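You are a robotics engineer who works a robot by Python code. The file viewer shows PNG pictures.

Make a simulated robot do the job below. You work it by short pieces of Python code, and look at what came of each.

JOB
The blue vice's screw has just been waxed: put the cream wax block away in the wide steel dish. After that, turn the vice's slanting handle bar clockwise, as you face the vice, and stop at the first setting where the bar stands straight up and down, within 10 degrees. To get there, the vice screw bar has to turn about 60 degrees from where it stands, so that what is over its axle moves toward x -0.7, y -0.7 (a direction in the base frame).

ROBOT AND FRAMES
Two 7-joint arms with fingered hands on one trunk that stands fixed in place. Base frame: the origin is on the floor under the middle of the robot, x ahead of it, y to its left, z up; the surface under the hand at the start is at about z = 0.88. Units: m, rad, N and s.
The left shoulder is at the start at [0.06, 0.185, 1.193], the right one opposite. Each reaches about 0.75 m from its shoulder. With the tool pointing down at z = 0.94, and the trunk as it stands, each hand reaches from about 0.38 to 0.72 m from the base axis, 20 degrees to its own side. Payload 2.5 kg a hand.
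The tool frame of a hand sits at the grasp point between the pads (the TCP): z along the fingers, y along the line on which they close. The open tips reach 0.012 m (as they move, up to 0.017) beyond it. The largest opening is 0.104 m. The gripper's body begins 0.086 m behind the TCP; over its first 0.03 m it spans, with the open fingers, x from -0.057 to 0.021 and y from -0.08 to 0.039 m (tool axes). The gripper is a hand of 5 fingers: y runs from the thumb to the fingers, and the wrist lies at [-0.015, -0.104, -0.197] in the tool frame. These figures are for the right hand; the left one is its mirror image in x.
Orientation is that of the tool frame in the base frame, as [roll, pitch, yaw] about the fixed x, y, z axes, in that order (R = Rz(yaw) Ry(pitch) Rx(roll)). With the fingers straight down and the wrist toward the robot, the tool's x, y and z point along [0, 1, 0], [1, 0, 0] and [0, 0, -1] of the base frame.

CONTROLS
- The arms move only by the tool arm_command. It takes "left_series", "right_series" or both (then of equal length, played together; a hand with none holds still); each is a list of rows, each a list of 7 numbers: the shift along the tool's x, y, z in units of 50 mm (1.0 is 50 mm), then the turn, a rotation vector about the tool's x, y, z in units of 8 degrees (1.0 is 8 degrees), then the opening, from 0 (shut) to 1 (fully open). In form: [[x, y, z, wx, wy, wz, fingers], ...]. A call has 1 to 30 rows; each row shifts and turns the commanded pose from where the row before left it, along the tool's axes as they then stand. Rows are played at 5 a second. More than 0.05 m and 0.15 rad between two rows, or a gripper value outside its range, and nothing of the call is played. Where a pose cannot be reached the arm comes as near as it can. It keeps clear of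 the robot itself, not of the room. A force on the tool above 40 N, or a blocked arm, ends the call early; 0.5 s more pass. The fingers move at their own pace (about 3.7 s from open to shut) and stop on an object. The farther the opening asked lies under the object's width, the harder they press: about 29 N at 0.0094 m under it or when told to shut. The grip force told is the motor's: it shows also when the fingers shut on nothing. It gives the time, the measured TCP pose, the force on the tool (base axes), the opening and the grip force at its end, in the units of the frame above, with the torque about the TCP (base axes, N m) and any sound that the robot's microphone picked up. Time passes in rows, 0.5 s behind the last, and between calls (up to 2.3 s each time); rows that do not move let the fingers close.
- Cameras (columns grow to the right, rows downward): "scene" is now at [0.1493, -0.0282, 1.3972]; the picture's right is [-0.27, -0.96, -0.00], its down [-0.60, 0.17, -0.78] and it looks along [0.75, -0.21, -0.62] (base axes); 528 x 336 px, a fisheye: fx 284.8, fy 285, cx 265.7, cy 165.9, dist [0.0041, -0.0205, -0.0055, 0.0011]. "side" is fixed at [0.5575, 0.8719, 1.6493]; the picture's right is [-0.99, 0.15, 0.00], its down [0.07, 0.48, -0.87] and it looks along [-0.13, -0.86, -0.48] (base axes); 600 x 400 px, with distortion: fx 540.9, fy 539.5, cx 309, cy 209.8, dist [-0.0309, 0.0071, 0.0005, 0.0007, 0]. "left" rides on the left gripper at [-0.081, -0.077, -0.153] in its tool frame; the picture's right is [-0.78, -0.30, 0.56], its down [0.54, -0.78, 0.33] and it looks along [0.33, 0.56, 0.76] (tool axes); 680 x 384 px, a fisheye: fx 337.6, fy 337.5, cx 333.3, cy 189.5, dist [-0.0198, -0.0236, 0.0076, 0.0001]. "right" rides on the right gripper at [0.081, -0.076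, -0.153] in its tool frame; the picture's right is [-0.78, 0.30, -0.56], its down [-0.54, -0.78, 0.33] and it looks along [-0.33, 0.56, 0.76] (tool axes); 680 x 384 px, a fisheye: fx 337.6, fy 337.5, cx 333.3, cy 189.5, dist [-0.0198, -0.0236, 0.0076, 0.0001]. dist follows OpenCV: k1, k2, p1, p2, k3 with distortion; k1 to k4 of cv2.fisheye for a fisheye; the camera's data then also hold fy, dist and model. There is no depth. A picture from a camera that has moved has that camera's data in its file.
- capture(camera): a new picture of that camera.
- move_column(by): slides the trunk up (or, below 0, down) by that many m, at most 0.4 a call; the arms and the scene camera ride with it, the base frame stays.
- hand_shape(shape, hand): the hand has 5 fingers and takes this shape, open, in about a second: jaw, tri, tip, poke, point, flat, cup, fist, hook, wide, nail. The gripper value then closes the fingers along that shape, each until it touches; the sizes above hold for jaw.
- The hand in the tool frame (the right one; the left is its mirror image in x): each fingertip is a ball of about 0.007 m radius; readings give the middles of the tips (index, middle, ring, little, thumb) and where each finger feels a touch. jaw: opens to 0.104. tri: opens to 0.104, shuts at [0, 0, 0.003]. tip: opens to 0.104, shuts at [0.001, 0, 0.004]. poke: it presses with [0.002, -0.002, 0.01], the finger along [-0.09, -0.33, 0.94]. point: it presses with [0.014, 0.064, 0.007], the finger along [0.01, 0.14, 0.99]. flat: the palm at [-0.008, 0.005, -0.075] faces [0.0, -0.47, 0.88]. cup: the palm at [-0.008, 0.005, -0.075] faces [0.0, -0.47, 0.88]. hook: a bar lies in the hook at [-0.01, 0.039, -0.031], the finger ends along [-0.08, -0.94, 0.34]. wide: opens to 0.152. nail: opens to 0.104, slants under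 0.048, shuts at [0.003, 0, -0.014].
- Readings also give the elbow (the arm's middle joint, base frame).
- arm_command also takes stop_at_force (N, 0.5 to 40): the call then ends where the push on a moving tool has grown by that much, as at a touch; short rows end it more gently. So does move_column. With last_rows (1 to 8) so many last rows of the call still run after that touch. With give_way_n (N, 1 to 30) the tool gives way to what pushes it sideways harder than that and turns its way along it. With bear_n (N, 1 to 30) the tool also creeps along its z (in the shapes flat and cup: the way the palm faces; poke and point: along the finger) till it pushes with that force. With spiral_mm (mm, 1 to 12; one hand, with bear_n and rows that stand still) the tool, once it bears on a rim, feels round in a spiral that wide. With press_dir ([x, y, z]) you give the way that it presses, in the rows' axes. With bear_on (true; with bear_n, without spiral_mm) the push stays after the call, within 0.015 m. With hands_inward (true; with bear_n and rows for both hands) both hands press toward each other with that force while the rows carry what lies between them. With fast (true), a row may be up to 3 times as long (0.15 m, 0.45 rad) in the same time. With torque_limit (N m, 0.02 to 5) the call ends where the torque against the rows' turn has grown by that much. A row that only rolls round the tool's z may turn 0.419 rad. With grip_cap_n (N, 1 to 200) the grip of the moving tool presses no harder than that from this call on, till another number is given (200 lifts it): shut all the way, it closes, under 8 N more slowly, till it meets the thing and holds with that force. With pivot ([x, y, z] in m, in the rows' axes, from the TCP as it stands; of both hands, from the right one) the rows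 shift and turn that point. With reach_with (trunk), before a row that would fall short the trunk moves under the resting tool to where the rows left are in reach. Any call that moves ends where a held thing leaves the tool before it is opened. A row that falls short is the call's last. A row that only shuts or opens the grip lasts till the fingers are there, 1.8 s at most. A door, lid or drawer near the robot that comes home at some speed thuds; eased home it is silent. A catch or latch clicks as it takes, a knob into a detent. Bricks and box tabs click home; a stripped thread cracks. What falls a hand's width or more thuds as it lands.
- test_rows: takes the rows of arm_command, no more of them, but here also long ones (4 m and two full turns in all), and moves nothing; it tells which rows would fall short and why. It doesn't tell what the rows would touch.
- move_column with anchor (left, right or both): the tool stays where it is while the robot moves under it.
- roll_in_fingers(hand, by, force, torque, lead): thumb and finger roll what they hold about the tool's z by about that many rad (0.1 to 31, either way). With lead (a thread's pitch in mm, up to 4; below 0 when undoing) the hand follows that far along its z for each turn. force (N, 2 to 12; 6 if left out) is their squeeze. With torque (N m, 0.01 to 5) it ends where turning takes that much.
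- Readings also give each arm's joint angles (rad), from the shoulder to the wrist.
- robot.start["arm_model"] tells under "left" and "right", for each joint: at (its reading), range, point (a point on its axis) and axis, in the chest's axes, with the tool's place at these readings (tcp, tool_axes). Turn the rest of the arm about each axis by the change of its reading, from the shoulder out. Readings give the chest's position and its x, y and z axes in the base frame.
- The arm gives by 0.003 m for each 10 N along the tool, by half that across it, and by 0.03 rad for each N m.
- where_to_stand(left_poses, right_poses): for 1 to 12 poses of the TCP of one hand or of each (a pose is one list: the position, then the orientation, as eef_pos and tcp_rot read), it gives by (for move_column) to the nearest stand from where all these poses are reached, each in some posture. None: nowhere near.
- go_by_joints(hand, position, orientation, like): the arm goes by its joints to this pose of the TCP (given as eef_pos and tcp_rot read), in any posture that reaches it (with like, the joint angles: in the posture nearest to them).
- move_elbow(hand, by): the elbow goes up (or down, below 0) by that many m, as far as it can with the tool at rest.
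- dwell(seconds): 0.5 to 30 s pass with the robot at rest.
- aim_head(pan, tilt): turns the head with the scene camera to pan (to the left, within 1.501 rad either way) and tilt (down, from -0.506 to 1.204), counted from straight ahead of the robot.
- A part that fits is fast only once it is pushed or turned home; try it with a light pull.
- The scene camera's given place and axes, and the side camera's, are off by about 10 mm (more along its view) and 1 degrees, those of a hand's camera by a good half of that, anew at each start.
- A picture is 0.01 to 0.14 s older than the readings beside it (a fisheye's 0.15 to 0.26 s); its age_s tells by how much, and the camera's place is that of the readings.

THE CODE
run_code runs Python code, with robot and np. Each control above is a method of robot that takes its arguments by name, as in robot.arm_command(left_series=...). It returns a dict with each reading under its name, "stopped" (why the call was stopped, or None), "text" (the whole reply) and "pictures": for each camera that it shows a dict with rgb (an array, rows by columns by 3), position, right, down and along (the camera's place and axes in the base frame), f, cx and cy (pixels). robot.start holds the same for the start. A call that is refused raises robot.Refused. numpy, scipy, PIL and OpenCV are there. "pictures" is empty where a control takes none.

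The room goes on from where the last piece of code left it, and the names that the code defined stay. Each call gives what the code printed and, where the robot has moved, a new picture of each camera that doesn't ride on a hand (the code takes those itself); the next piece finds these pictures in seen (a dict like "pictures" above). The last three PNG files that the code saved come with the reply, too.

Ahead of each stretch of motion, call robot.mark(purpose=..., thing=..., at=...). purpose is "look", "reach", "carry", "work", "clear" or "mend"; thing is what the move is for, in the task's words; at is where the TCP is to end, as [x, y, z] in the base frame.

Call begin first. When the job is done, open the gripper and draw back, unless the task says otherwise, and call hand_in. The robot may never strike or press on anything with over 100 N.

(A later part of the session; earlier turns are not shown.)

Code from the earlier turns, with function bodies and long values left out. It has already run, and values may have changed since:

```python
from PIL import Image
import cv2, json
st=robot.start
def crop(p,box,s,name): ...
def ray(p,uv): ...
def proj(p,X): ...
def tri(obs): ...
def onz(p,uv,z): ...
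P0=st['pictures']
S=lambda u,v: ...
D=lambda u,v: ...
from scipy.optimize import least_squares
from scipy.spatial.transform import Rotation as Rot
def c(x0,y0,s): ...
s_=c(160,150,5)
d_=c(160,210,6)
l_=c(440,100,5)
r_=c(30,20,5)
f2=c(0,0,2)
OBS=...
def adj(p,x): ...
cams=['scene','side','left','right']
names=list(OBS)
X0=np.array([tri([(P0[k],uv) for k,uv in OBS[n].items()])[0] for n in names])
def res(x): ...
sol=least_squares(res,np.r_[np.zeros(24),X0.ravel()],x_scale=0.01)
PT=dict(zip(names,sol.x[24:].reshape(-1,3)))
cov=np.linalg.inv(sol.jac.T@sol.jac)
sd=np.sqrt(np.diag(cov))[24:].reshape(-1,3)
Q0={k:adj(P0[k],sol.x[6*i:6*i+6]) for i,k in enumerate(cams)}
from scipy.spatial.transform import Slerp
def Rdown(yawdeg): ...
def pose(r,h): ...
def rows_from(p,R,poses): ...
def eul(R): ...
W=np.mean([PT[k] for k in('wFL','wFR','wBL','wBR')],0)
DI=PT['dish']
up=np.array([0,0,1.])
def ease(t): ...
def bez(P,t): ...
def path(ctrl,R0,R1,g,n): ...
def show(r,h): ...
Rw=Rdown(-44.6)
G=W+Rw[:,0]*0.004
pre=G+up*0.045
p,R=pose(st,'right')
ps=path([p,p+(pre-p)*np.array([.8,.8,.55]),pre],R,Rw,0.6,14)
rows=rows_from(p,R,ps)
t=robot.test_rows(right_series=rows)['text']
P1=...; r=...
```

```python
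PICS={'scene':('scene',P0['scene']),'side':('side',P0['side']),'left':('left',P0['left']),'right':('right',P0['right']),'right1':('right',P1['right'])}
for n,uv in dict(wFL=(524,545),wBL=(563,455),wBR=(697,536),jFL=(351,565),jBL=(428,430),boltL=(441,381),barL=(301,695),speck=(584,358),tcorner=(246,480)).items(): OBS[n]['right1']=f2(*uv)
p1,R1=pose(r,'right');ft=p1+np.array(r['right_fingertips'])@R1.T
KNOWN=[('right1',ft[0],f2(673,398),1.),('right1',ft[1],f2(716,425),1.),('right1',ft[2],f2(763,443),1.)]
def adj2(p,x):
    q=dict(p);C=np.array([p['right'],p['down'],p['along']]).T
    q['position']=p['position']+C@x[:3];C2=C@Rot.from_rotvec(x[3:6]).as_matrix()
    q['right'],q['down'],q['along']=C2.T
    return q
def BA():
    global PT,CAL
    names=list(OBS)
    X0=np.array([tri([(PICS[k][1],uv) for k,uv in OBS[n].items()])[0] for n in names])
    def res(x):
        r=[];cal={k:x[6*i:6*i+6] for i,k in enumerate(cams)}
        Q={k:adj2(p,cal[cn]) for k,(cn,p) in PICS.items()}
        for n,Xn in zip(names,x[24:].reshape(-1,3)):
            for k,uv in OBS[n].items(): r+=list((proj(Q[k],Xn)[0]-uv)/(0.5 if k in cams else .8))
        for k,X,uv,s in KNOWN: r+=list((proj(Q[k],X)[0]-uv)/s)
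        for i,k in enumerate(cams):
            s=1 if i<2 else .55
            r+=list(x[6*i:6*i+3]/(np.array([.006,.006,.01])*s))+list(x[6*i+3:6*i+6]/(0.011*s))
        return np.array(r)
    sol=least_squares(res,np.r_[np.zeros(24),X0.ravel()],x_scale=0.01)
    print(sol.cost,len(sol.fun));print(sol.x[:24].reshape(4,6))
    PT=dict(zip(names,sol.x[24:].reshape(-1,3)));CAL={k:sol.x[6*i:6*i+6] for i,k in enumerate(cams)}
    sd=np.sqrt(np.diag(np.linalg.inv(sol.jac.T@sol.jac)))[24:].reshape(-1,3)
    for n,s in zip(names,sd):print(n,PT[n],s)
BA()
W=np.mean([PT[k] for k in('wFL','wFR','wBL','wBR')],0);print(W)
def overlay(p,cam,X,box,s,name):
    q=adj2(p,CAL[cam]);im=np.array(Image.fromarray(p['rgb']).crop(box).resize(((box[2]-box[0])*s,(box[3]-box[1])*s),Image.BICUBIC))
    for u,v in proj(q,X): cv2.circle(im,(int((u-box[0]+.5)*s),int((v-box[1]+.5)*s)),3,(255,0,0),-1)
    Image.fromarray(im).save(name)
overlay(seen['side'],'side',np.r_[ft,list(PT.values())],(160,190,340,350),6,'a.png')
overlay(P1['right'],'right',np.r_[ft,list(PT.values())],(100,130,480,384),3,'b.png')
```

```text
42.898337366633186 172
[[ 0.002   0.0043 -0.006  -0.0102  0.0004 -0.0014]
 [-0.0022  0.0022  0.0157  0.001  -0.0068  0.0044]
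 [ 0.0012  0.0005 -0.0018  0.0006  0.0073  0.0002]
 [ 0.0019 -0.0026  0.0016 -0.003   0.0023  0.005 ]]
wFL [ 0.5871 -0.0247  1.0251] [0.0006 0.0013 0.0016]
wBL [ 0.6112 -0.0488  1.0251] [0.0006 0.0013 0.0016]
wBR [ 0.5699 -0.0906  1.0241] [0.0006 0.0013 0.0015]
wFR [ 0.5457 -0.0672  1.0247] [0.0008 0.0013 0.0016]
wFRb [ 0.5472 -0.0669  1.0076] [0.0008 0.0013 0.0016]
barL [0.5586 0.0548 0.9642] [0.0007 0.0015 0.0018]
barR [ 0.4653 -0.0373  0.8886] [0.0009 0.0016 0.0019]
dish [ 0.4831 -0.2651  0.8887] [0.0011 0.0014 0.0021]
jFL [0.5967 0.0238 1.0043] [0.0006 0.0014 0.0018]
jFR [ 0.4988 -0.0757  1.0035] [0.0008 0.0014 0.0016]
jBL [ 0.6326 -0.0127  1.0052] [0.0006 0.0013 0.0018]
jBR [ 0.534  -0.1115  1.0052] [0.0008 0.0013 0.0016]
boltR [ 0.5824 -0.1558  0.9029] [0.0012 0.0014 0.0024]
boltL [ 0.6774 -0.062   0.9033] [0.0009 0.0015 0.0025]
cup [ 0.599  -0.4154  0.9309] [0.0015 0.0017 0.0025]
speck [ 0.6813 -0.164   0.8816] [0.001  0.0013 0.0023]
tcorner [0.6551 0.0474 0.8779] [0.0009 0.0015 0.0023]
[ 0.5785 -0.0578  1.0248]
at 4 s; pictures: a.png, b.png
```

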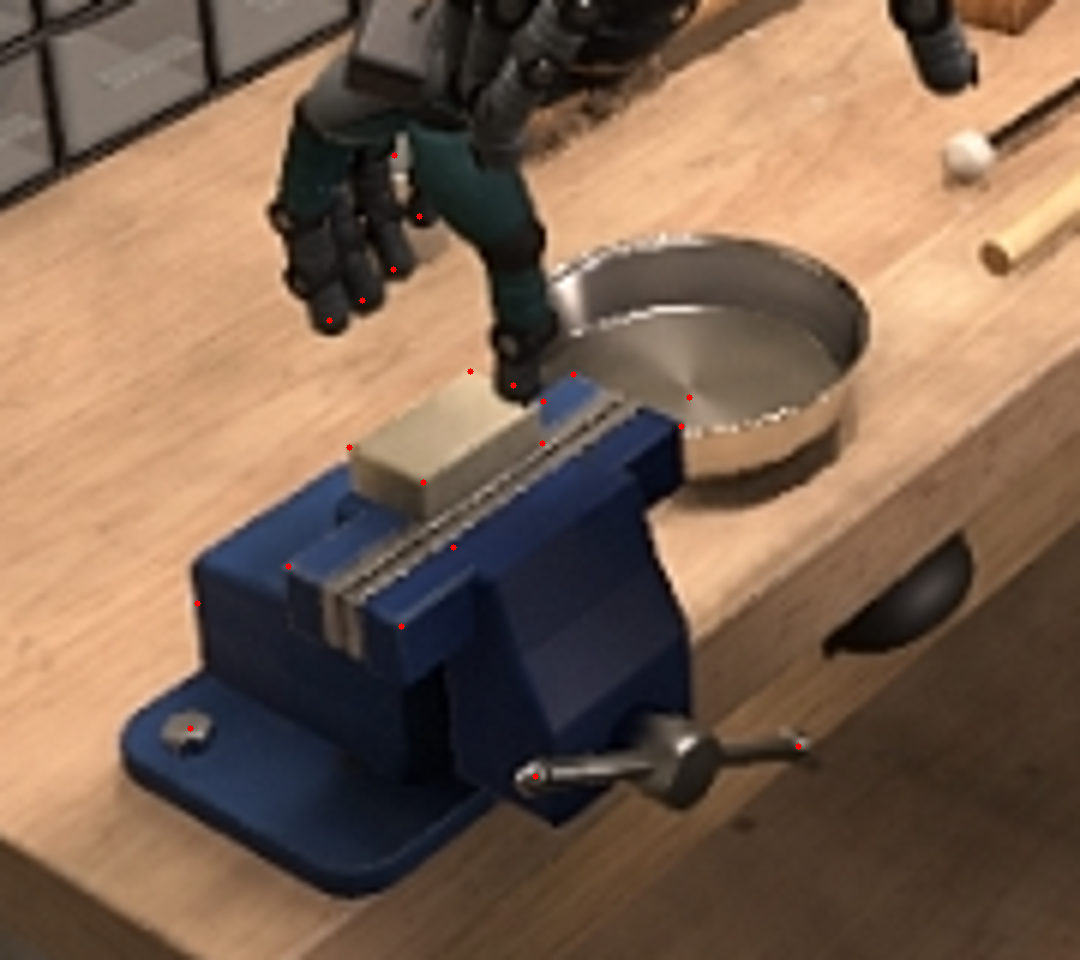

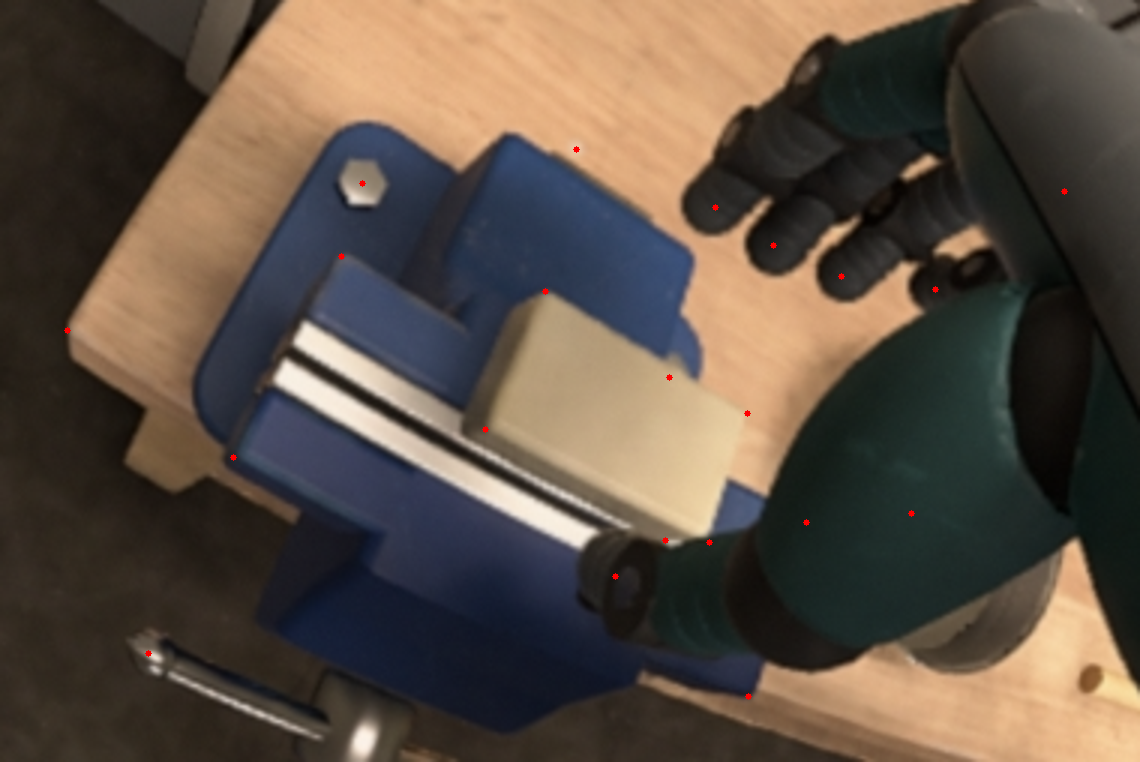

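```python
G=W+Rw[:,0]*0.004;G[2]=1.0205
p,R=pose(r,'right')
ps=path([p,np.r_[G[:2],1.045],G],Rw,Rw,0.6,6)
rows=rows_from(p,Rw,ps)
robot.mark(purpose='reach',thing='cream wax block',at=[float(v) for v in G])
r=robot.arm_command(right_series=rows);show(r,'right')
if r['stopped'] is None and np.linalg.norm(r['right_contact_force'])<4 and np.linalg.norm(pose(r,'right')[0]-G)<0.003:
    r=robot.arm_command(right_series=[[0,0,0,0,0,0,0.2]],grip_cap_n=12);print(r['text'])
pc=robot.capture(camera='right')['pictures']['right'];crop(pc,(100,100,500,384),3,'a.png')
```

```text
stopped None clock 5.5
  right_eef_pos [0.5812, -0.055, 1.0212]
  right_tcp_rot [-3.141, 0.003, 0.797]
  right_contact_force [-0.5, -0.3, 0.2]
  right_wrist_torque [0.03, 0.0, -0.02]
  right_width 0.0628
  right_grip_force 0.1
  right_shape jaw
  right_fingertips [[0.0057, 0.038, 0.0041], [-0.0099, 0.0381, 0.0041], [-0.0263, 0.0388, 0.0005], [-0.0428, 0.0413, -0.0116], [0.0003, -0.0391, 0.0032]]
  right_joint angles [1.604, 0.098, -1.515, 1.066, -2.218, 1.731, -1.473]
  right_elbow [0.3305, -0.1917, 1.2029]
  chest position [0.0049, 0.0001, 1.193]
clock: 7.0
left_eef_pos: [0.4956, 0.1111, 1.2418]
left_tcp_rot: [-3.14, -0.001, 1.572]
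left_contact_force: [-0.4, 0.1, 0.2]
left_mean force: [-0.32, 0.06, 0.02]
left_wrist_torque: [-0.03, 0.0, 0.03]
left_width: 0.1037
left_grip_force: 0.1
left_shape: jaw
left_fingertips: [[-0.0059, 0.0584, 0.0032], [0.0115, 0.0586, 0.0035], [0.0279, 0.0596, 0.0001], [0.0428, 0.0563, -0.0192], [0.0001, -0.0589, 0.0021]]
left_joint angles: [2.124, 0.571, -1.426, 1.492, 1.482, -1.658, 0.911]
left_elbow: [0.2598, 0.3151, 1.3202]
right_eef_pos: [0.5811, -0.055, 1.0211]
right_tcp_rot: [-3.141, 0.004, 0.797]
right_contact_force: [0.8, 0.1, -0.9]
right_mean force: [-0.2, -0.17, 0.14]
right_wrist_torque: [0.02, 0.0, 0.02]
right_width: 0.0295
right_grip_force: 12.1
right_shape: jaw
right_fingertips: [[0.0058, 0.0211, 0.0031], [-0.011, 0.0211, 0.0035], [-0.0284, 0.0197, 0.0008], [-0.0415, 0.0166, -0.0122], [-0.0003, -0.0243, 0.0033]]
right_touch: [[0.0063, 0.0168, 0.0036], [-0.0105, 0.0159, 0.0043], [-0.0264, 0.0152, 0.0008], -, [-0.0002, -0.0186, 0.0029]]
right_joint angles: [1.604, 0.098, -1.513, 1.066, -2.218, 1.731, -1.473]
right_elbow: [0.3305, -0.1917, 1.2029]
right joints allow a turn about the tool's z of: [0.349, -1.396]
trunk travel left (down, up): [-0.748, 0.102]
chest position: [0.005, 0.0001, 1.193]
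chest axes: [[1.0, 0.0, -0.0047], [0.0, 1.0, -0.0007], [0.0047, 0.0007, 1.0]]
head pan, tilt: [-0.276, 0.668]
at 7 s; pictures: scene, side, a.png
```

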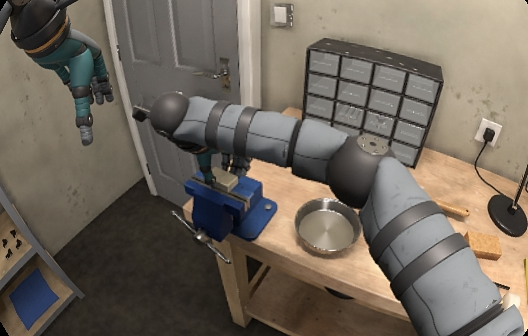

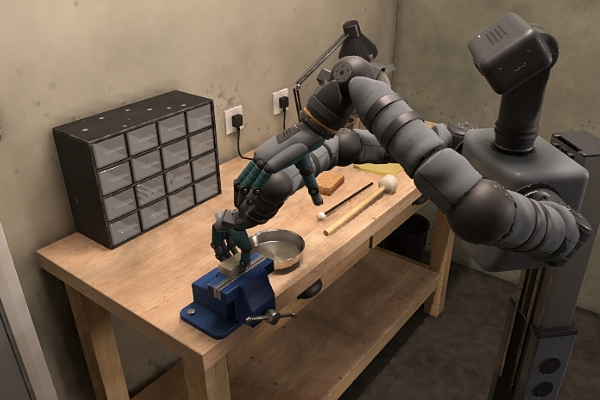

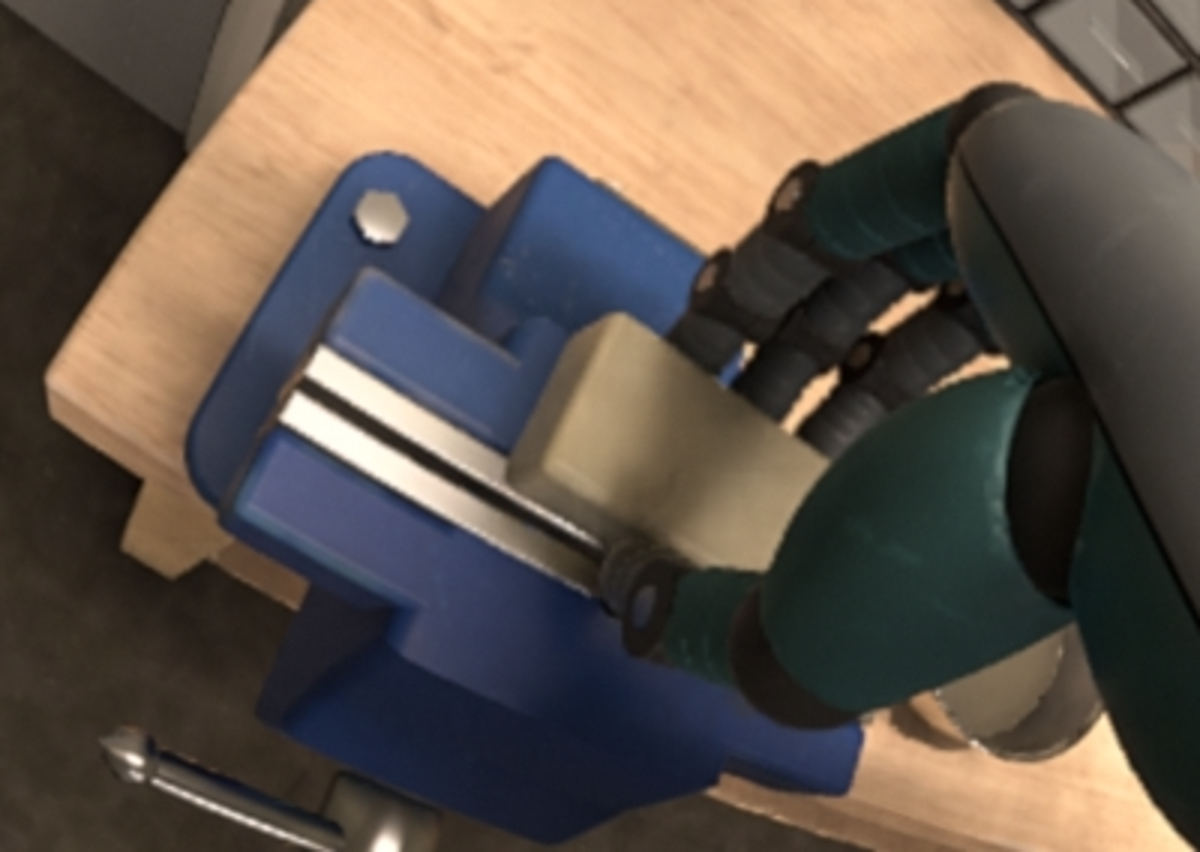

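```python
DI=PT['dish']
T=DI+Rw[:,0]*0.008;T[2]=0.900
p,R=pose(r,'right')
e=T+up*0.014
ps=path([p,p+up*0.07,np.r_[T[:2],1.10],np.r_[T[:2],1.02],e],Rw,Rw,0.2,16)
for q,_,_ in ps:print(q)
rows=rows_from(p,Rw,ps)
t=robot.test_rows(right_series=rows)['text'];print(t)
if t.startswith('every row'):
    robot.mark(purpose='carry',thing='cream wax block',at=[float(v) for v in T])
    r=robot.arm_command(right_series=rows);show(r,'right')
    if r['stopped'] is None and np.linalg.norm(r['right_contact_force'])<3:
        r=robot.arm_command(right_series=[[0,0,0.05,0,0,0,0.2]]*9,stop_at_force=2.5);show(r,'right')
pc=robot.capture(camera='right')['pictures']['right'];crop(pc,(100,100,500,384),3,'a.png')
```

```text
[ 0.581  -0.0552  1.0242]
[ 0.5801 -0.0571  1.0324]
[ 0.5769 -0.0642  1.0437]
[ 0.5702 -0.0791  1.0555]
[ 0.5597 -0.1023  1.0652]
[ 0.5462 -0.1321  1.0704]
[ 0.5315 -0.1646  1.0693]
[ 0.5176 -0.1955  1.0612]
[ 0.506  -0.2212  1.0462]
[ 0.4976 -0.2396  1.0255]
[ 0.4925 -0.251   1.0011]
[ 0.4899 -0.2566  0.9755]
[ 0.489  -0.2588  0.9516]
[ 0.4887 -0.2593  0.9319]
[ 0.4887 -0.2594  0.9187]
[ 0.4887 -0.2594  0.914 ]
every row is in reach
right fingertips at the last pose, as now bent (base frame): [[0.509, -0.271, 0.911], [0.497, -0.283, 0.911], [0.484, -0.294, 0.914], [0.472, -0.302, 0.927], [0.472, -0.243, 0.912]]
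stopped None clock 11.3
  right_eef_pos [0.4888, -0.2601, 0.9145]
  right_tcp_rot [-3.141, 0.003, 0.797]
  right_contact_force [-0.8, -0.1, -0.5]
  right_wrist_torque [-0.01, 0.01, 0.0]
  right_width 0.0292
  right_grip_force 12.2
  right_shape jaw
  right_fingertips [[0.0054, 0.0209, 0.004], [-0.011, 0.0211, 0.0035], [-0.0271, 0.0203, 0.0001], [-0.0415, 0.0166, -0.0122], [-0.0007, -0.0239, 0.0031]]
  right_touch [[0.0063, 0.0162, 0.0042], [-0.0108, 0.0155, 0.0043], [-0.027, 0.015, 0.0005], None, [-0.001, -0.0188, 0.0026]]
  right_joint angles [1.403, 0.918, -1.649, 1.843, -2.368, 1.52, -1.349]
  right_elbow [0.2357, -0.3854, 1.1638]
  chest position [0.0049, 0.0002, 1.1936]
stopped stopped in row 5 (right hand): the force on the tool changed by as much as was asked; the commanded pose now lies on the row's line, as far along as the tool got clock 12.8
  right_eef_pos [0.4904, -0.2599, 0.9092]
  right_tcp_rot [-3.141, 0.003, 0.797]
  right_contact_force [-0.2, 0.1, 0.7]
  right_wrist_torque [0.0, -0.03, -0.02]
  right_width 0.0292
  right_grip_force 11.8
  right_shape jaw
  right_fingertips [[0.0057, 0.0211, 0.0037], [-0.011, 0.0211, 0.0035], [-0.0271, 0.0204, -0.0009], [-0.0415, 0.0166, -0.0122], [-0.0007, -0.0239, 0.0031]]
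  right_touch [[0.0058, 0.0162, 0.0033], [-0.0106, 0.0158, 0.0032], [-0.0277, 0.0156, -0.0004], None, [-0.0015, -0.0185, 0.0024]]
  right_joint angles [1.391, 0.915, -1.653, 1.834, -2.381, 1.508, -1.346]
  right_elbow [0.2371, -0.3863, 1.1603]
  chest position [0.0048, 0.0003, 1.1935]
at 13 s; pictures: scene, side, a.png
```

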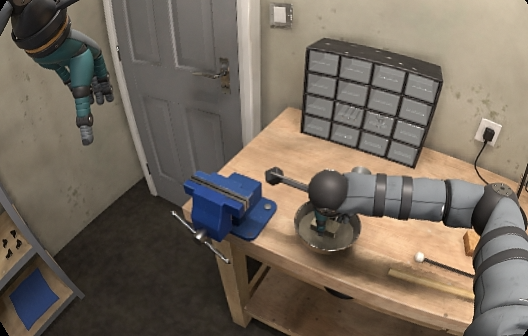

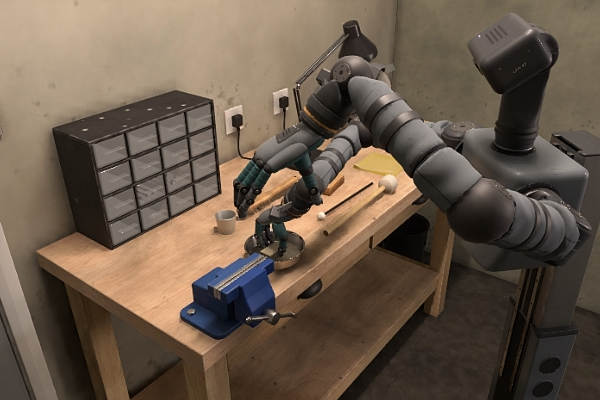

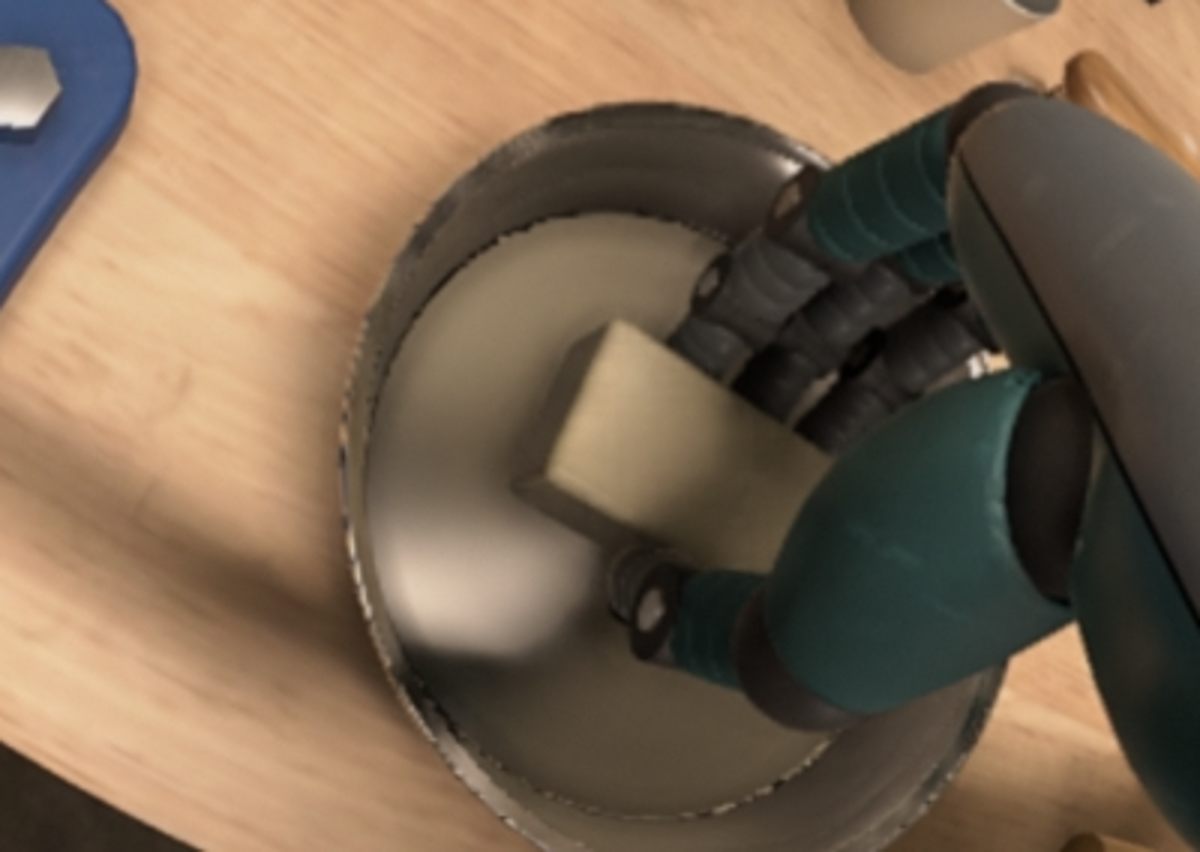

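```python
k3=c(100,100,3)
obs=[(adj2(pc,CAL['right']),[k3(*u) for u in[(600,211),(500,240),(420,325),(378,420),(367,520),(385,620),(430,700),(520,780),(660,818),(760,797),(825,745),(700,229)]]),
(adj2(P0['right'],CAL['right']),[f2(*u) for u in[(281,470),(441,470),(361,388),(361,553)]]),
(adj2(P0['scene'],CAL['scene']),[s_(*u) for u in[(828,301),(691,395),(966,410),(745,322),(915,328)]]),
(adj2(P0['side'],CAL['side']),[d_(*u) for u in[(690,187),(600,203),(780,201),(835,240)]]),
(adj2(P0['left'],CAL['left']),[l_(*u) for u in[(1025,141),(906,280),(1130,185),(940,185),(1185,270)]])]
def rs(x): return np.concatenate([[np.linalg.norm(onz(q,uv,x[2])[:2]-x[:2])-x[3] for uv in uvs] for q,uvs in obs])
s=least_squares(rs,[.483,-.265,.888,.065]);print(s.x,s.fun)
q=adj2(pc,CAL['right'])
for z in(.910,.913,.916):
    a=onz(q,k3(548,478),z);b=onz(q,k3(617,318),z);o,d=ray(q,k3(512,488));t_=(a[:2]-o[:2])@d[:2]/(d[:2]@d[:2]);print(z,np.linalg.norm(a-b),o+t_*d)
r=robot.dwell(seconds=0.5);print(r['right_mean force'],r['right_eef_pos'])
```

```text
[ 0.4825 -0.2649  0.8933  0.0629] [ 0.0014  0.0012 -0.0003 -0.      0.0005  0.0012  0.0007 -0.0001 -0.0008
 -0.0001 -0.0008  0.0012  0.0007  0.0004  0.001  -0.0001 -0.0013 -0.
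  0.0011 -0.0038  0.0015  0.0005  0.0026 -0.0001  0.0005 -0.0007 -0.001
 -0.0013 -0.0011 -0.0028]
0.91 0.03392572701935969 [ 0.4971 -0.2313  0.8953]
0.913 0.033257538174526285 [ 0.4971 -0.2298  0.8986]
0.916 0.03258934932969298 [ 0.497  -0.2282  0.9019]
[0.14, 0.25, 0.05] [0.4904, -0.2599, 0.9092]
at 13 s; pictures: scene, side
```

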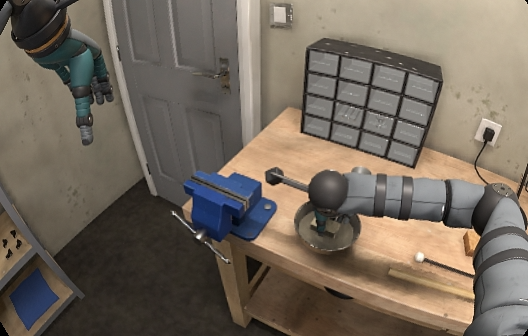

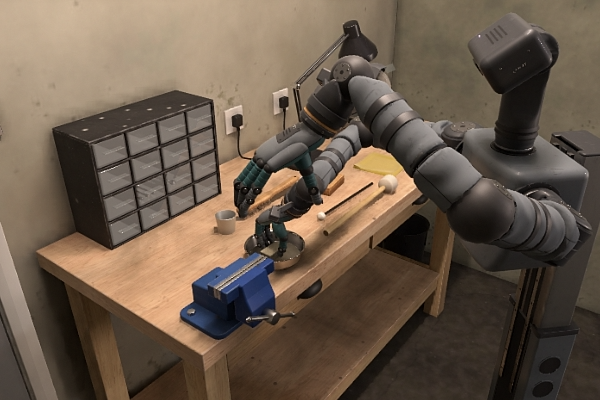

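```python
p,R=pose(r,'right')
E=np.array([0.455,-0.315,1.06])
ps=[(p,Rw,0.48)]+path([p,p+up*0.09,E],Rw,Rw,0.48,8)
rows=rows_from(p,Rw,ps)
t=robot.test_rows(right_series=rows)['text'];print(t)
if t.startswith('every row'):
    robot.mark(purpose='clear',thing='cream wax block',at=[float(v) for v in E])
    r=robot.arm_command(right_series=rows);print(r['text'])
P2={k:robot.capture(camera=k)['pictures'][k] for k in cams}
crop(P2['scene'],(160,150,380,290),5,'a.png')
H=(PT['barL']+PT['barR'])/2;print(H)
az=np.radians(45.3);l=np.array([np.cos(az),np.sin(az),0]);a=np.cross(l,up)
def bt(th):
    th=np.radians(th);return np.cos(th)*l+np.sin(th)*up,-np.sin(th)*l+np.cos(th)*up
def barpose(th,sg=-1,r0=0.056,back=0.002):
    b,t=bt(th);y=sg*t
    return H+r0*b-back*a,np.c_[np.cross(y,a),y,a]
p,R=pose(r,'left')
for sg in(-1,1):
    ps=[(*barpose(30,sg,back=.06),.4)]+[(*barpose(th,sg),.4) for th in(30,45,60,75,90,100)]+[(*barpose(90,sg,back=.08),.4)]
    print(sg,robot.test_rows(left_series=rows_from(p,R,ps))['text'])
```

```text
every row is in reach
right fingertips at the last pose, as now bent (base frame): [[0.473, -0.325, 1.056], [0.461, -0.338, 1.056], [0.45, -0.349, 1.06], [0.437, -0.357, 1.072], [0.436, -0.299, 1.057]]
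clock: 16.6
left_eef_pos: [0.4963, 0.1099, 1.2406]
left_tcp_rot: [-3.14, -0.001, 1.572]
left_contact_force: [-0.1, 0.5, -0.6]
left_wrist_torque: [0.0, 0.02, 0.01]
left_width: 0.1037
left_grip_force: 0.0
left_shape: jaw
left_fingertips: [[-0.0059, 0.0584, 0.0032], [0.0115, 0.0586, 0.0035], [0.0279, 0.0596, 0.0001], [0.0428, 0.0563, -0.0192], [0.0001, -0.0589, 0.0021]]
left_joint angles: [2.122, 0.569, -1.426, 1.485, 1.482, -1.656, 0.908]
left_elbow: [0.2589, 0.3114, 1.3223]
right_eef_pos: [0.4534, -0.3147, 1.0619]
right_tcp_rot: [3.139, 0.001, 0.799]
right_contact_force: [-0.2, -0.3, 0.1]
right_wrist_torque: [0.02, 0.0, 0.02]
right_width: 0.0494
right_grip_force: 0.0
right_shape: jaw
right_fingertips: [[0.0057, 0.0325, 0.0039], [-0.0108, 0.0324, 0.004], [-0.0283, 0.033, 0.0003], [-0.0431, 0.0351, -0.0114], [0.0, -0.0335, 0.0027]]
right_joint angles: [1.693, 1.166, -1.454, 1.997, -2.091, 1.749, -1.646]
right_elbow: [0.1837, -0.4283, 1.2101]
right joints allow a turn about the tool's z of: [1.92, -1.047]
trunk travel left (down, up): [-0.748, 0.102]
chest position: [0.0045, -0.0001, 1.1936]
chest axes: [[1.0, 0.0, -0.0037], [0.0, 1.0, 0.0009], [0.0037, -0.0009, 1.0]]
head pan, tilt: [-0.276, 0.668]
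[0.512  0.0088 0.9264]
-1 every row is in reach
left fingertips at the last pose, as now bent (base frame): [[0.497, 0.105, 0.989], [0.498, 0.105, 0.972], [0.496, 0.109, 0.955], [0.48, 0.12, 0.94], [0.414, 0.023, 0.983]]
1 every row is in reach
left fingertips at the last pose, as now bent (base frame): [[0.415, 0.023, 0.977], [0.415, 0.021, 0.994], [0.411, 0.023, 1.011], [0.4, 0.039, 1.026], [0.497, 0.107, 0.983]]
at 17 s; pictures: scene, side, a.png
```

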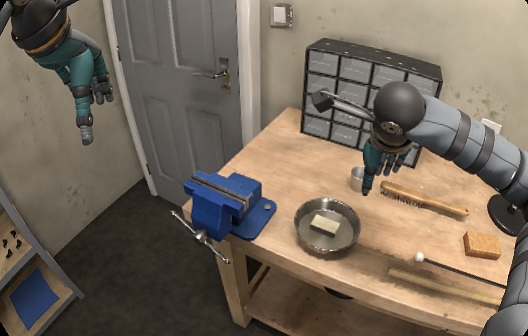

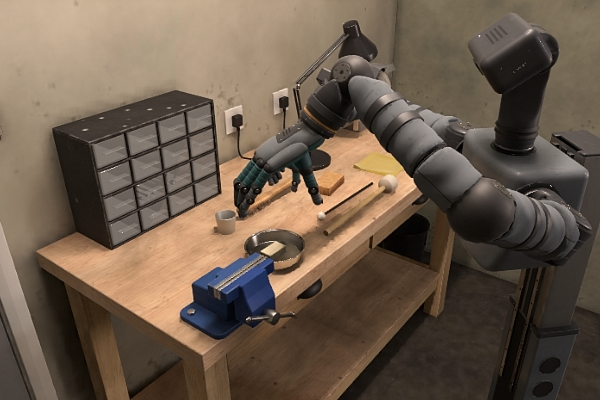

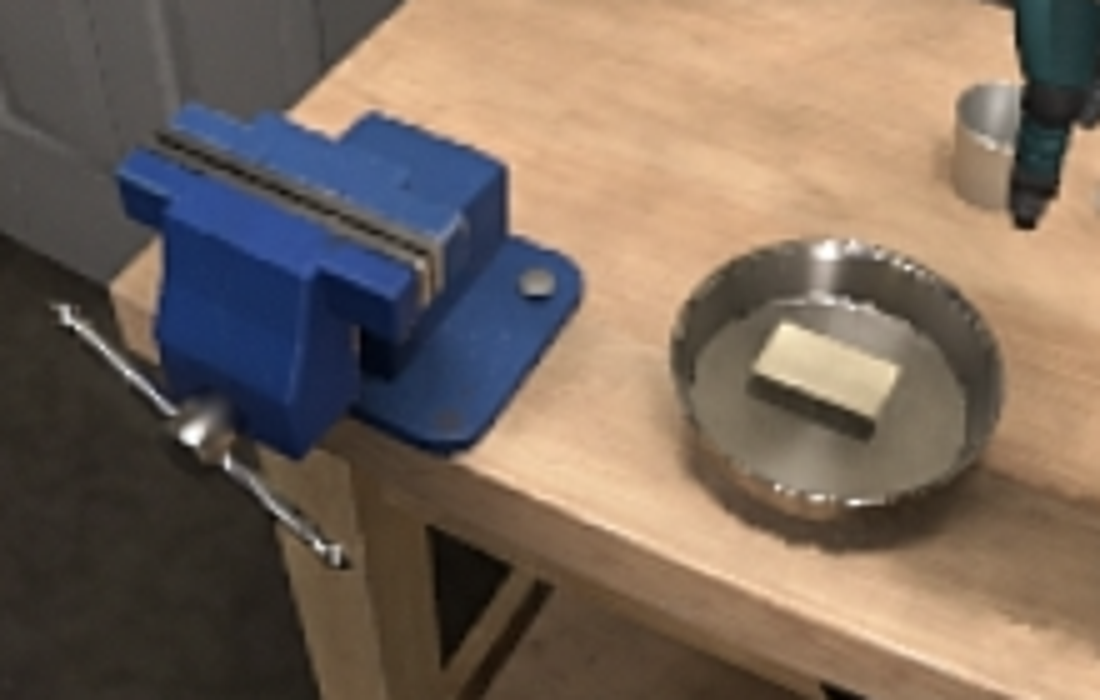

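```python
def trap(n,k=3):
    v=np.minimum(1,np.minimum(np.arange(1,n+1),np.arange(n,0,-1))/(k+.5));return np.cumsum(v)/v.sum()
def path2(ctrl,R0,R1,g,n,k=3):
    sl=Slerp([0,1],Rot.from_matrix([R0,R1]))
    return [(bez(ctrl,s),sl(min(s,1)).as_matrix(),g) for s in trap(n,k)]
p,R=pose(r,'left')
pre,Rb=barpose(30,-1,r0=0.053,back=0.04)
psL=path2([p,pre-0.06*a+0.04*up,pre],R,Rb,0.36,19)
rowsL=rows_from(p,R,psL);A_=np.array(rowsL)
print(np.linalg.norm(A_[:,:3],axis=1).max()*.05,np.linalg.norm(A_[:,3:6],axis=1).max()*np.radians(8))
print(robot.test_rows(left_series=rowsL)['text'])
box=np.array([[x,y,z] for x in(-.024,.058) for y in(-.068,.074) for z in(-.129,.011)]+[[-.081,-.077,-.153]])
for q,Rq,_ in psL:
    X=q+box@Rq.T;print(q,'max depth past bar plane %.3f'%((X-H)@a).max(),'zmin %.3f'%X[:,2].min(),'wrist',q+Rq@[.015,-.104,-.197])
Q={k:adj2(P0[k],CAL[k]) for k in cams}
for n,o in dict(frontBR=[(Q['scene'],s_(297,459)),(Q['left'],l_(501,686)),(Q['right'],r_(201,586))],frontBL=[(Q['side'],d_(556,706)),(Q['left'],l_(276,644))],hubface=[(Q['side'],d_(697,651)),(Q['scene'],s_(192,436))]).items():
    X,e_=tri(o);print(n,(X-H)@a,(X-H)@l,(X-H)[2],e_)
```

```text
0.026806498708342993 0.13724338888865784
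every row is in reach
left fingertips at the last pose, as now bent (base frame): [[0.54, 0.092, 0.907], [0.531, 0.082, 0.897], [0.518, 0.074, 0.888], [0.495, 0.077, 0.883], [0.495, 0.048, 1.005]]
[0.4955 0.11   1.232 ] max depth past bar plane -0.014 zmin 1.219 wrist [0.3922 0.1281 1.4291]
[0.4941 0.11   1.2153] max depth past bar plane -0.017 zmin 1.198 wrist [0.3912 0.1351 1.4119]
[0.4922 0.1098 1.1912] max depth past bar plane -0.020 zmin 1.167 wrist [0.3894 0.1453 1.3862]
[0.4905 0.1093 1.1644] max depth past bar plane -0.025 zmin 1.133 wrist [0.3867 0.1566 1.3564]
[0.4892 0.1085 1.1392] max depth past bar plane -0.029 zmin 1.099 wrist [0.3835 0.167  1.327 ]
[0.4884 0.1073 1.1156] max depth past bar plane -0.032 zmin 1.068 wrist [0.3798 0.1765 1.298 ]
[0.4882 0.1059 1.0934] max depth past bar plane -0.036 zmin 1.038 wrist [0.3757 0.1847 1.2694]
[0.4884 0.1041 1.0728] max depth past bar plane -0.039 zmin 1.010 wrist [0.3711 0.1914 1.2416]
[0.4891 0.1019 1.0538] max depth past bar plane -0.041 zmin 0.984 wrist [0.3663 0.1966 1.2144]
[0.4903 0.0995 1.0363] max depth past bar plane -0.043 zmin 0.960 wrist [0.3612 0.2    1.1882]
[0.4919 0.0967 1.0203] max depth past bar plane -0.044 zmin 0.939 wrist [0.3561 0.2016 1.1631]
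[0.4941 0.0936 1.0059] max depth past bar plane -0.045 zmin 0.920 wrist [0.3511 0.2013 1.1392]
[0.4968 0.0901 0.993 ] max depth past bar plane -0.044 zmin 0.903 wrist [0.3462 0.199  1.1168]
[0.4999 0.0864 0.9816] max depth past bar plane -0.043 zmin 0.889 wrist [0.3416 0.1948 1.0959]
[0.5035 0.0823 0.9718] max depth past bar plane -0.040 zmin 0.878 wrist [0.3376 0.1885 1.0768]
[0.5076 0.0779 0.9635] max depth past bar plane -0.036 zmin 0.869 wrist [0.3341 0.1803 1.0598]
[0.5115 0.0738 0.9577] max depth past bar plane -0.032 zmin 0.863 wrist [0.3318 0.1718 1.0468]
[0.5144 0.071  0.9544] max depth past bar plane -0.030 zmin 0.861 wrist [0.3306 0.1653 1.0391]
[0.5158 0.0695 0.9529] max depth past bar plane -0.029 zmin 0.860 wrist [0.3301 0.1619 1.0355]
frontBR 0.020376251262703163 -0.034708742238904834 -0.014666847177812303 [0.0012, 0.0009, 0.0008]
frontBL 0.01994016203886931 0.0352611891413369 -0.014742641156192615 [0.0021, 0.0021]
hubface -0.006521443705179796 0.00032336630976003637 0.0019806759196816515 [0.0039, 0.0039]
at 17 s; pictures: scene, side
```

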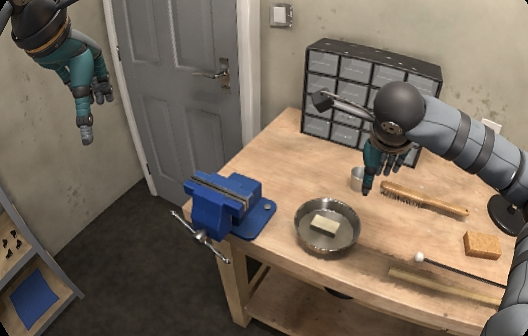

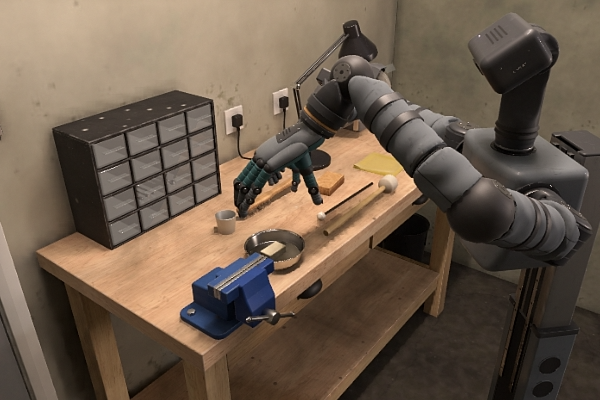

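```python
Gb,_=barpose(30,-1,r0=0.053,back=0.002)
robot.mark(purpose='reach',thing="vice's handle bar",at=[float(v) for v in Gb])
r=robot.hand_shape(shape='tri',hand='left')
p,R=pose(r,'left')
psL=path2([p,pre-0.06*a+0.04*up,pre],R,Rb,0.36,19)
r=robot.arm_command(left_series=rows_from(p,R,psL));print(r['text'])
p,R=pose(r,'left');print(p-pre,Rot.from_matrix(R@Rb.T).as_rotvec())
P3={k:robot.capture(camera=k)['pictures'][k] for k in('left','scene','side')}
ft=p+np.array(r['left_fingertips'])@R.T
X=np.r_[ft,[PT[k] for k in('barL','barR','jFL','jFR','jBL','jBR','boltL','tcorner')],[H]]
overlay(P3['left'],'left',X,(0,0,680,384),2,'a.png')
overlay(P3['side'],'side',X,(160,220,360,360),6,'b.png')
overlay(P3['scene'],'scene',X,(100,150,300,290),6,'c.png')
```

```text
clock: 22.1
left_eef_pos: [0.5143, 0.0692, 0.9541]
left_tcp_rot: [-1.57, 0.523, -2.348]
left_contact_force: [0.0, 0.6, 0.1]
left_wrist_torque: [0.04, 0.03, 0.0]
left_width: 0.0377
left_grip_force: 0.0
left_shape: tri
left_fingertips: [[-0.009, 0.0251, 0.004], [0.0081, 0.0263, 0.0036], [0.0255, -0.0069, -0.0552], [0.036, -0.0077, -0.0626], [0.0003, -0.0275, 0.0032]]
left_joint angles: [0.328, 0.646, -0.663, 2.04, 0.283, -0.894, 3.03]
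left_elbow: [0.1459, 0.3383, 0.9852]
right_eef_pos: [0.4531, -0.3151, 1.0615]
right_tcp_rot: [3.141, 0.003, 0.795]
right_contact_force: [0.3, 0.3, -0.6]
right_wrist_torque: [-0.02, 0.01, 0.01]
right_width: 0.0494
right_grip_force: 0.1
right_shape: jaw
right_fingertips: [[0.0057, 0.0325, 0.0039], [-0.0108, 0.0324, 0.004], [-0.0283, 0.033, 0.0003], [-0.0431, 0.0351, -0.0114], [0.0, -0.0335, 0.0027]]
right_joint angles: [1.691, 1.164, -1.456, 1.995, -2.093, 1.749, -1.648]
right_elbow: [0.1828, -0.4257, 1.2121]
left joints allow a turn about the tool's z of: [1.047, -2.443]
trunk travel left (down, up): [-0.748, 0.102]
chest position: [0.0039, -0.0003, 1.1933]
chest axes: [[1.0, 0.0001, -0.0032], [-0.0001, 1.0, 0.0008], [0.0032, -0.0008, 1.0]]
head pan, tilt: [-0.276, 0.668]
[-0.0015 -0.0003  0.0012] [-0.0009 -0.0001  0.0026]
at 22 s; pictures: scene, side, a.png, b.png, c.png
```

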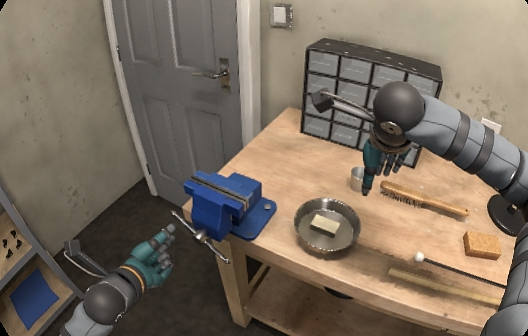

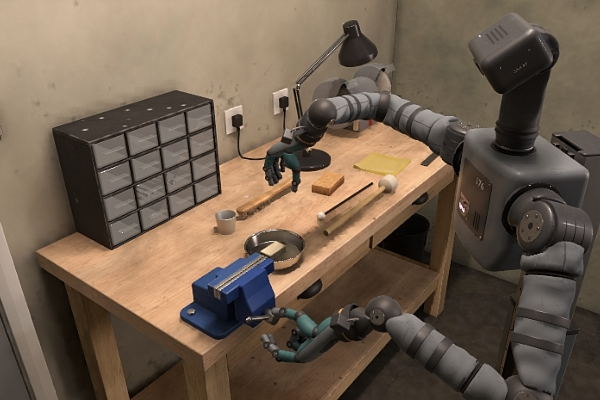

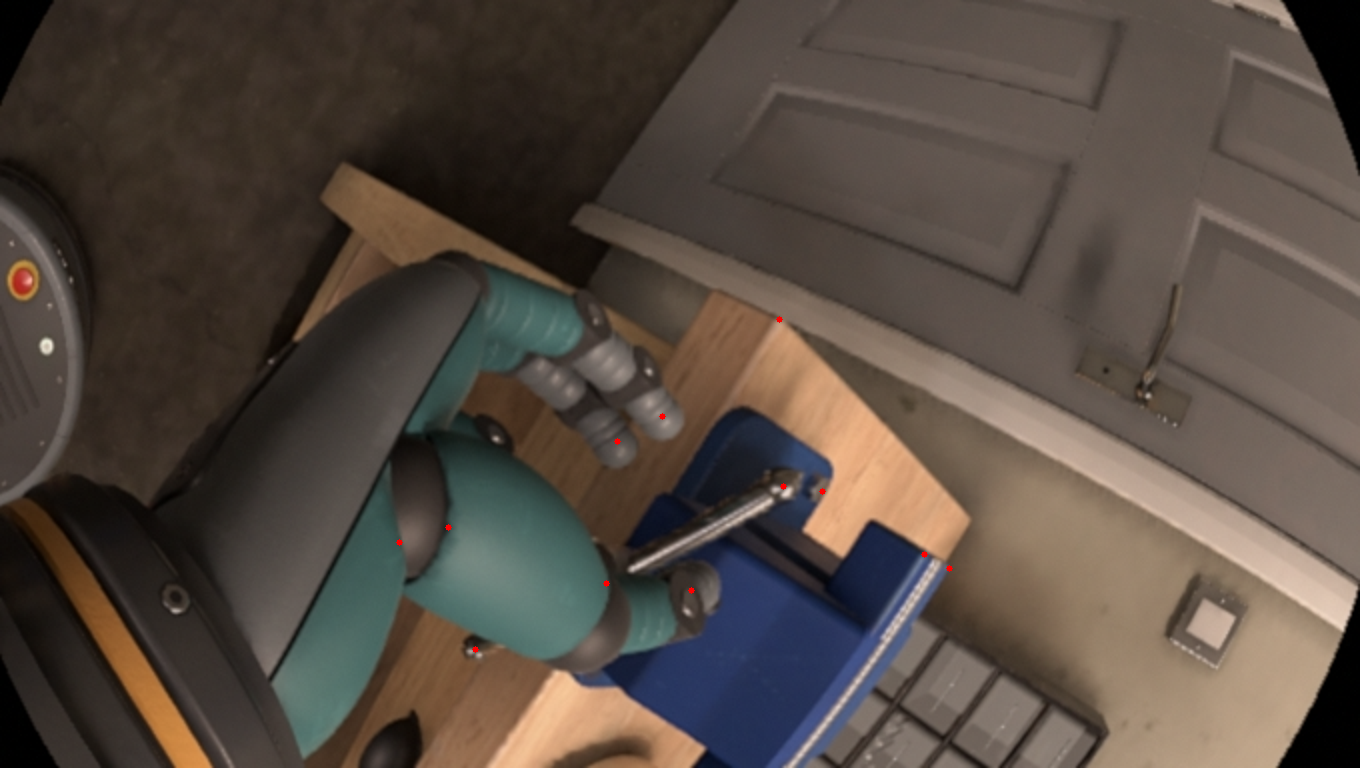

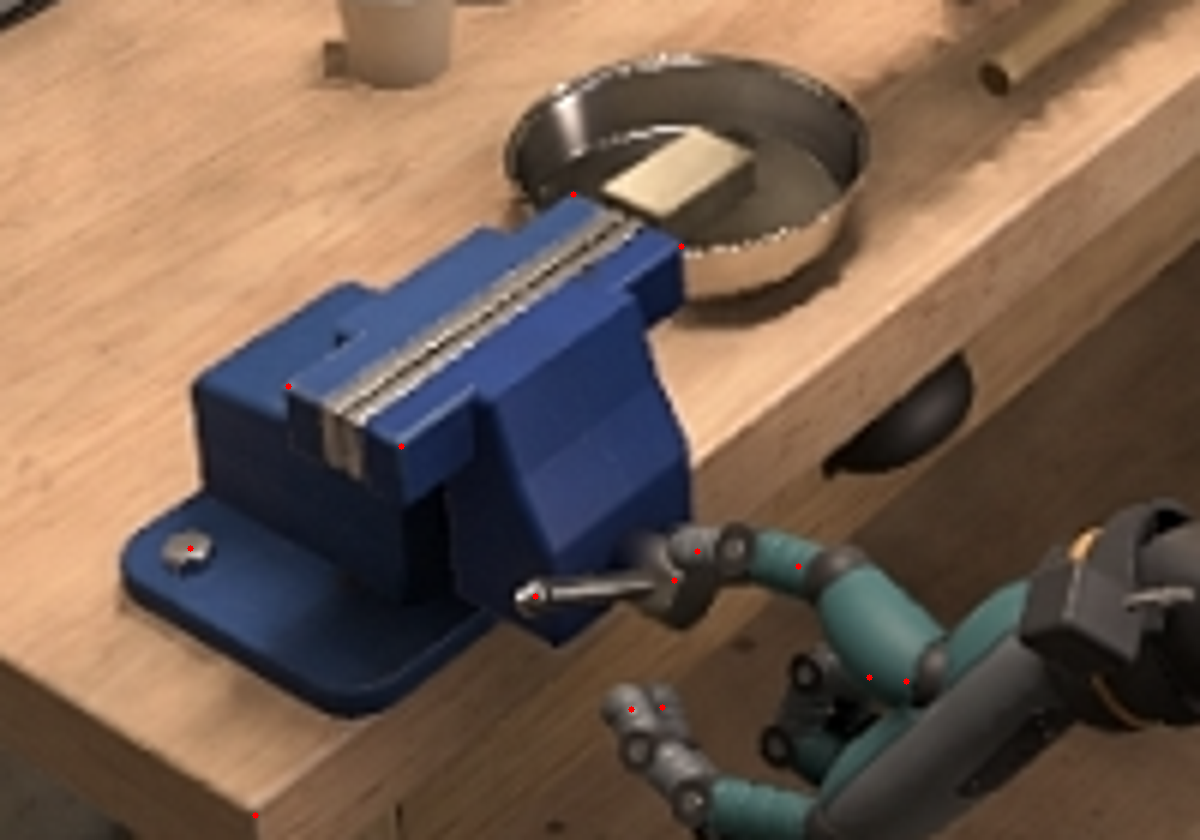

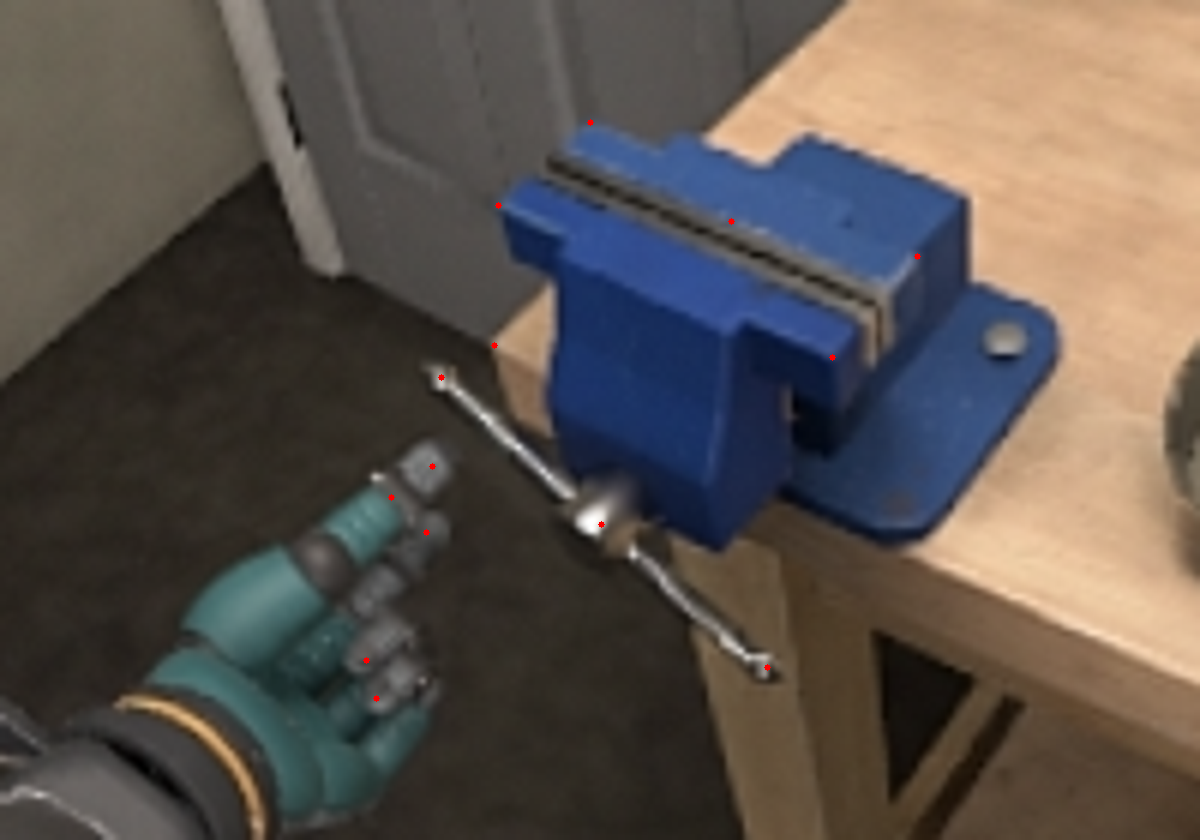

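```python
PICS['left3']=('left',P3['left'])
for n,uv in dict(barL=(781,486),barR=(475,647),tcorner=(780,321)).items(): OBS[n]['left3']=f2(*uv)
KNOWN+=[('left3',ft[0],f2(664,420),1.),('left3',ft[1],f2(617,448),1.)]
BA()
H=(PT['barL']+PT['barR'])/2;d=PT['barL']-PT['barR'];print(H,np.degrees(np.arctan2(d[2],d@l)),d@a)
p,R=pose(r,'left')
bp=lambda th,back=0.002:barpose(th,-1,r0=0.052,back=back)
ps=[(*bp(30),.36)]+[(*bp(th),0) for th in np.arange(35,96,5)]+[(*bp(90,.08),.36)]
print(robot.test_rows(left_series=rows_from(p,Rb,ps))['text'])
```

```text
46.78878736897103 182
[[ 0.0024  0.0041 -0.0064 -0.0111  0.0003  0.0003]
 [-0.0034  0.0018  0.0149  0.0001 -0.0056  0.0055]
 [ 0.0012 -0.001  -0.0023 -0.0015  0.0068  0.0034]
 [ 0.002  -0.0033  0.002  -0.0056  0.0017  0.0055]]
wFL [ 0.5873 -0.0249  1.0247] [0.0005 0.0005 0.0008]
wBL [ 0.6114 -0.049   1.0246] [0.0005 0.0005 0.0009]
wBR [ 0.57   -0.0909  1.0237] [0.0005 0.0006 0.0008]
wFR [ 0.5459 -0.0674  1.0242] [0.0007 0.0006 0.001 ]
wFRb [ 0.5473 -0.0671  1.0071] [0.0007 0.0006 0.001 ]
barL [0.5589 0.055  0.9633] [0.0005 0.0005 0.0007]
barR [ 0.4655 -0.037   0.8871] [0.0007 0.0007 0.0009]
dish [ 0.4827 -0.2652  0.8878] [0.0009 0.0009 0.0017]
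jFL [0.597  0.0237 1.0038] [0.0005 0.0005 0.0009]
jFR [ 0.4989 -0.0758  1.003 ] [0.0007 0.0006 0.001 ]
jBL [ 0.6329 -0.013   1.0047] [0.0006 0.0005 0.001 ]
jBR [ 0.5341 -0.1117  1.0047] [0.0007 0.0006 0.001 ]
boltR [ 0.5823 -0.1559  0.902 ] [0.0012 0.0008 0.002 ]
boltL [ 0.6774 -0.0621  0.9027] [0.0009 0.001  0.0018]
cup [ 0.5985 -0.4157  0.9299] [0.0013 0.0014 0.0021]
speck [ 0.6813 -0.1642  0.8805] [0.001  0.0009 0.0018]
tcorner [0.6552 0.0475 0.8778] [0.0008 0.0006 0.001 ]
[0.5122 0.009  0.9252] 30.18490969643662 0.0017123696242235889
every row is in reach
left fingertips at the last pose, as now bent (base frame): [[0.476, 0.081, 0.985], [0.477, 0.082, 0.967], [0.411, 0.101, 0.951], [0.406, 0.104, 0.94], [0.439, 0.045, 0.977]]
at 22 s; pictures: scene, side
```

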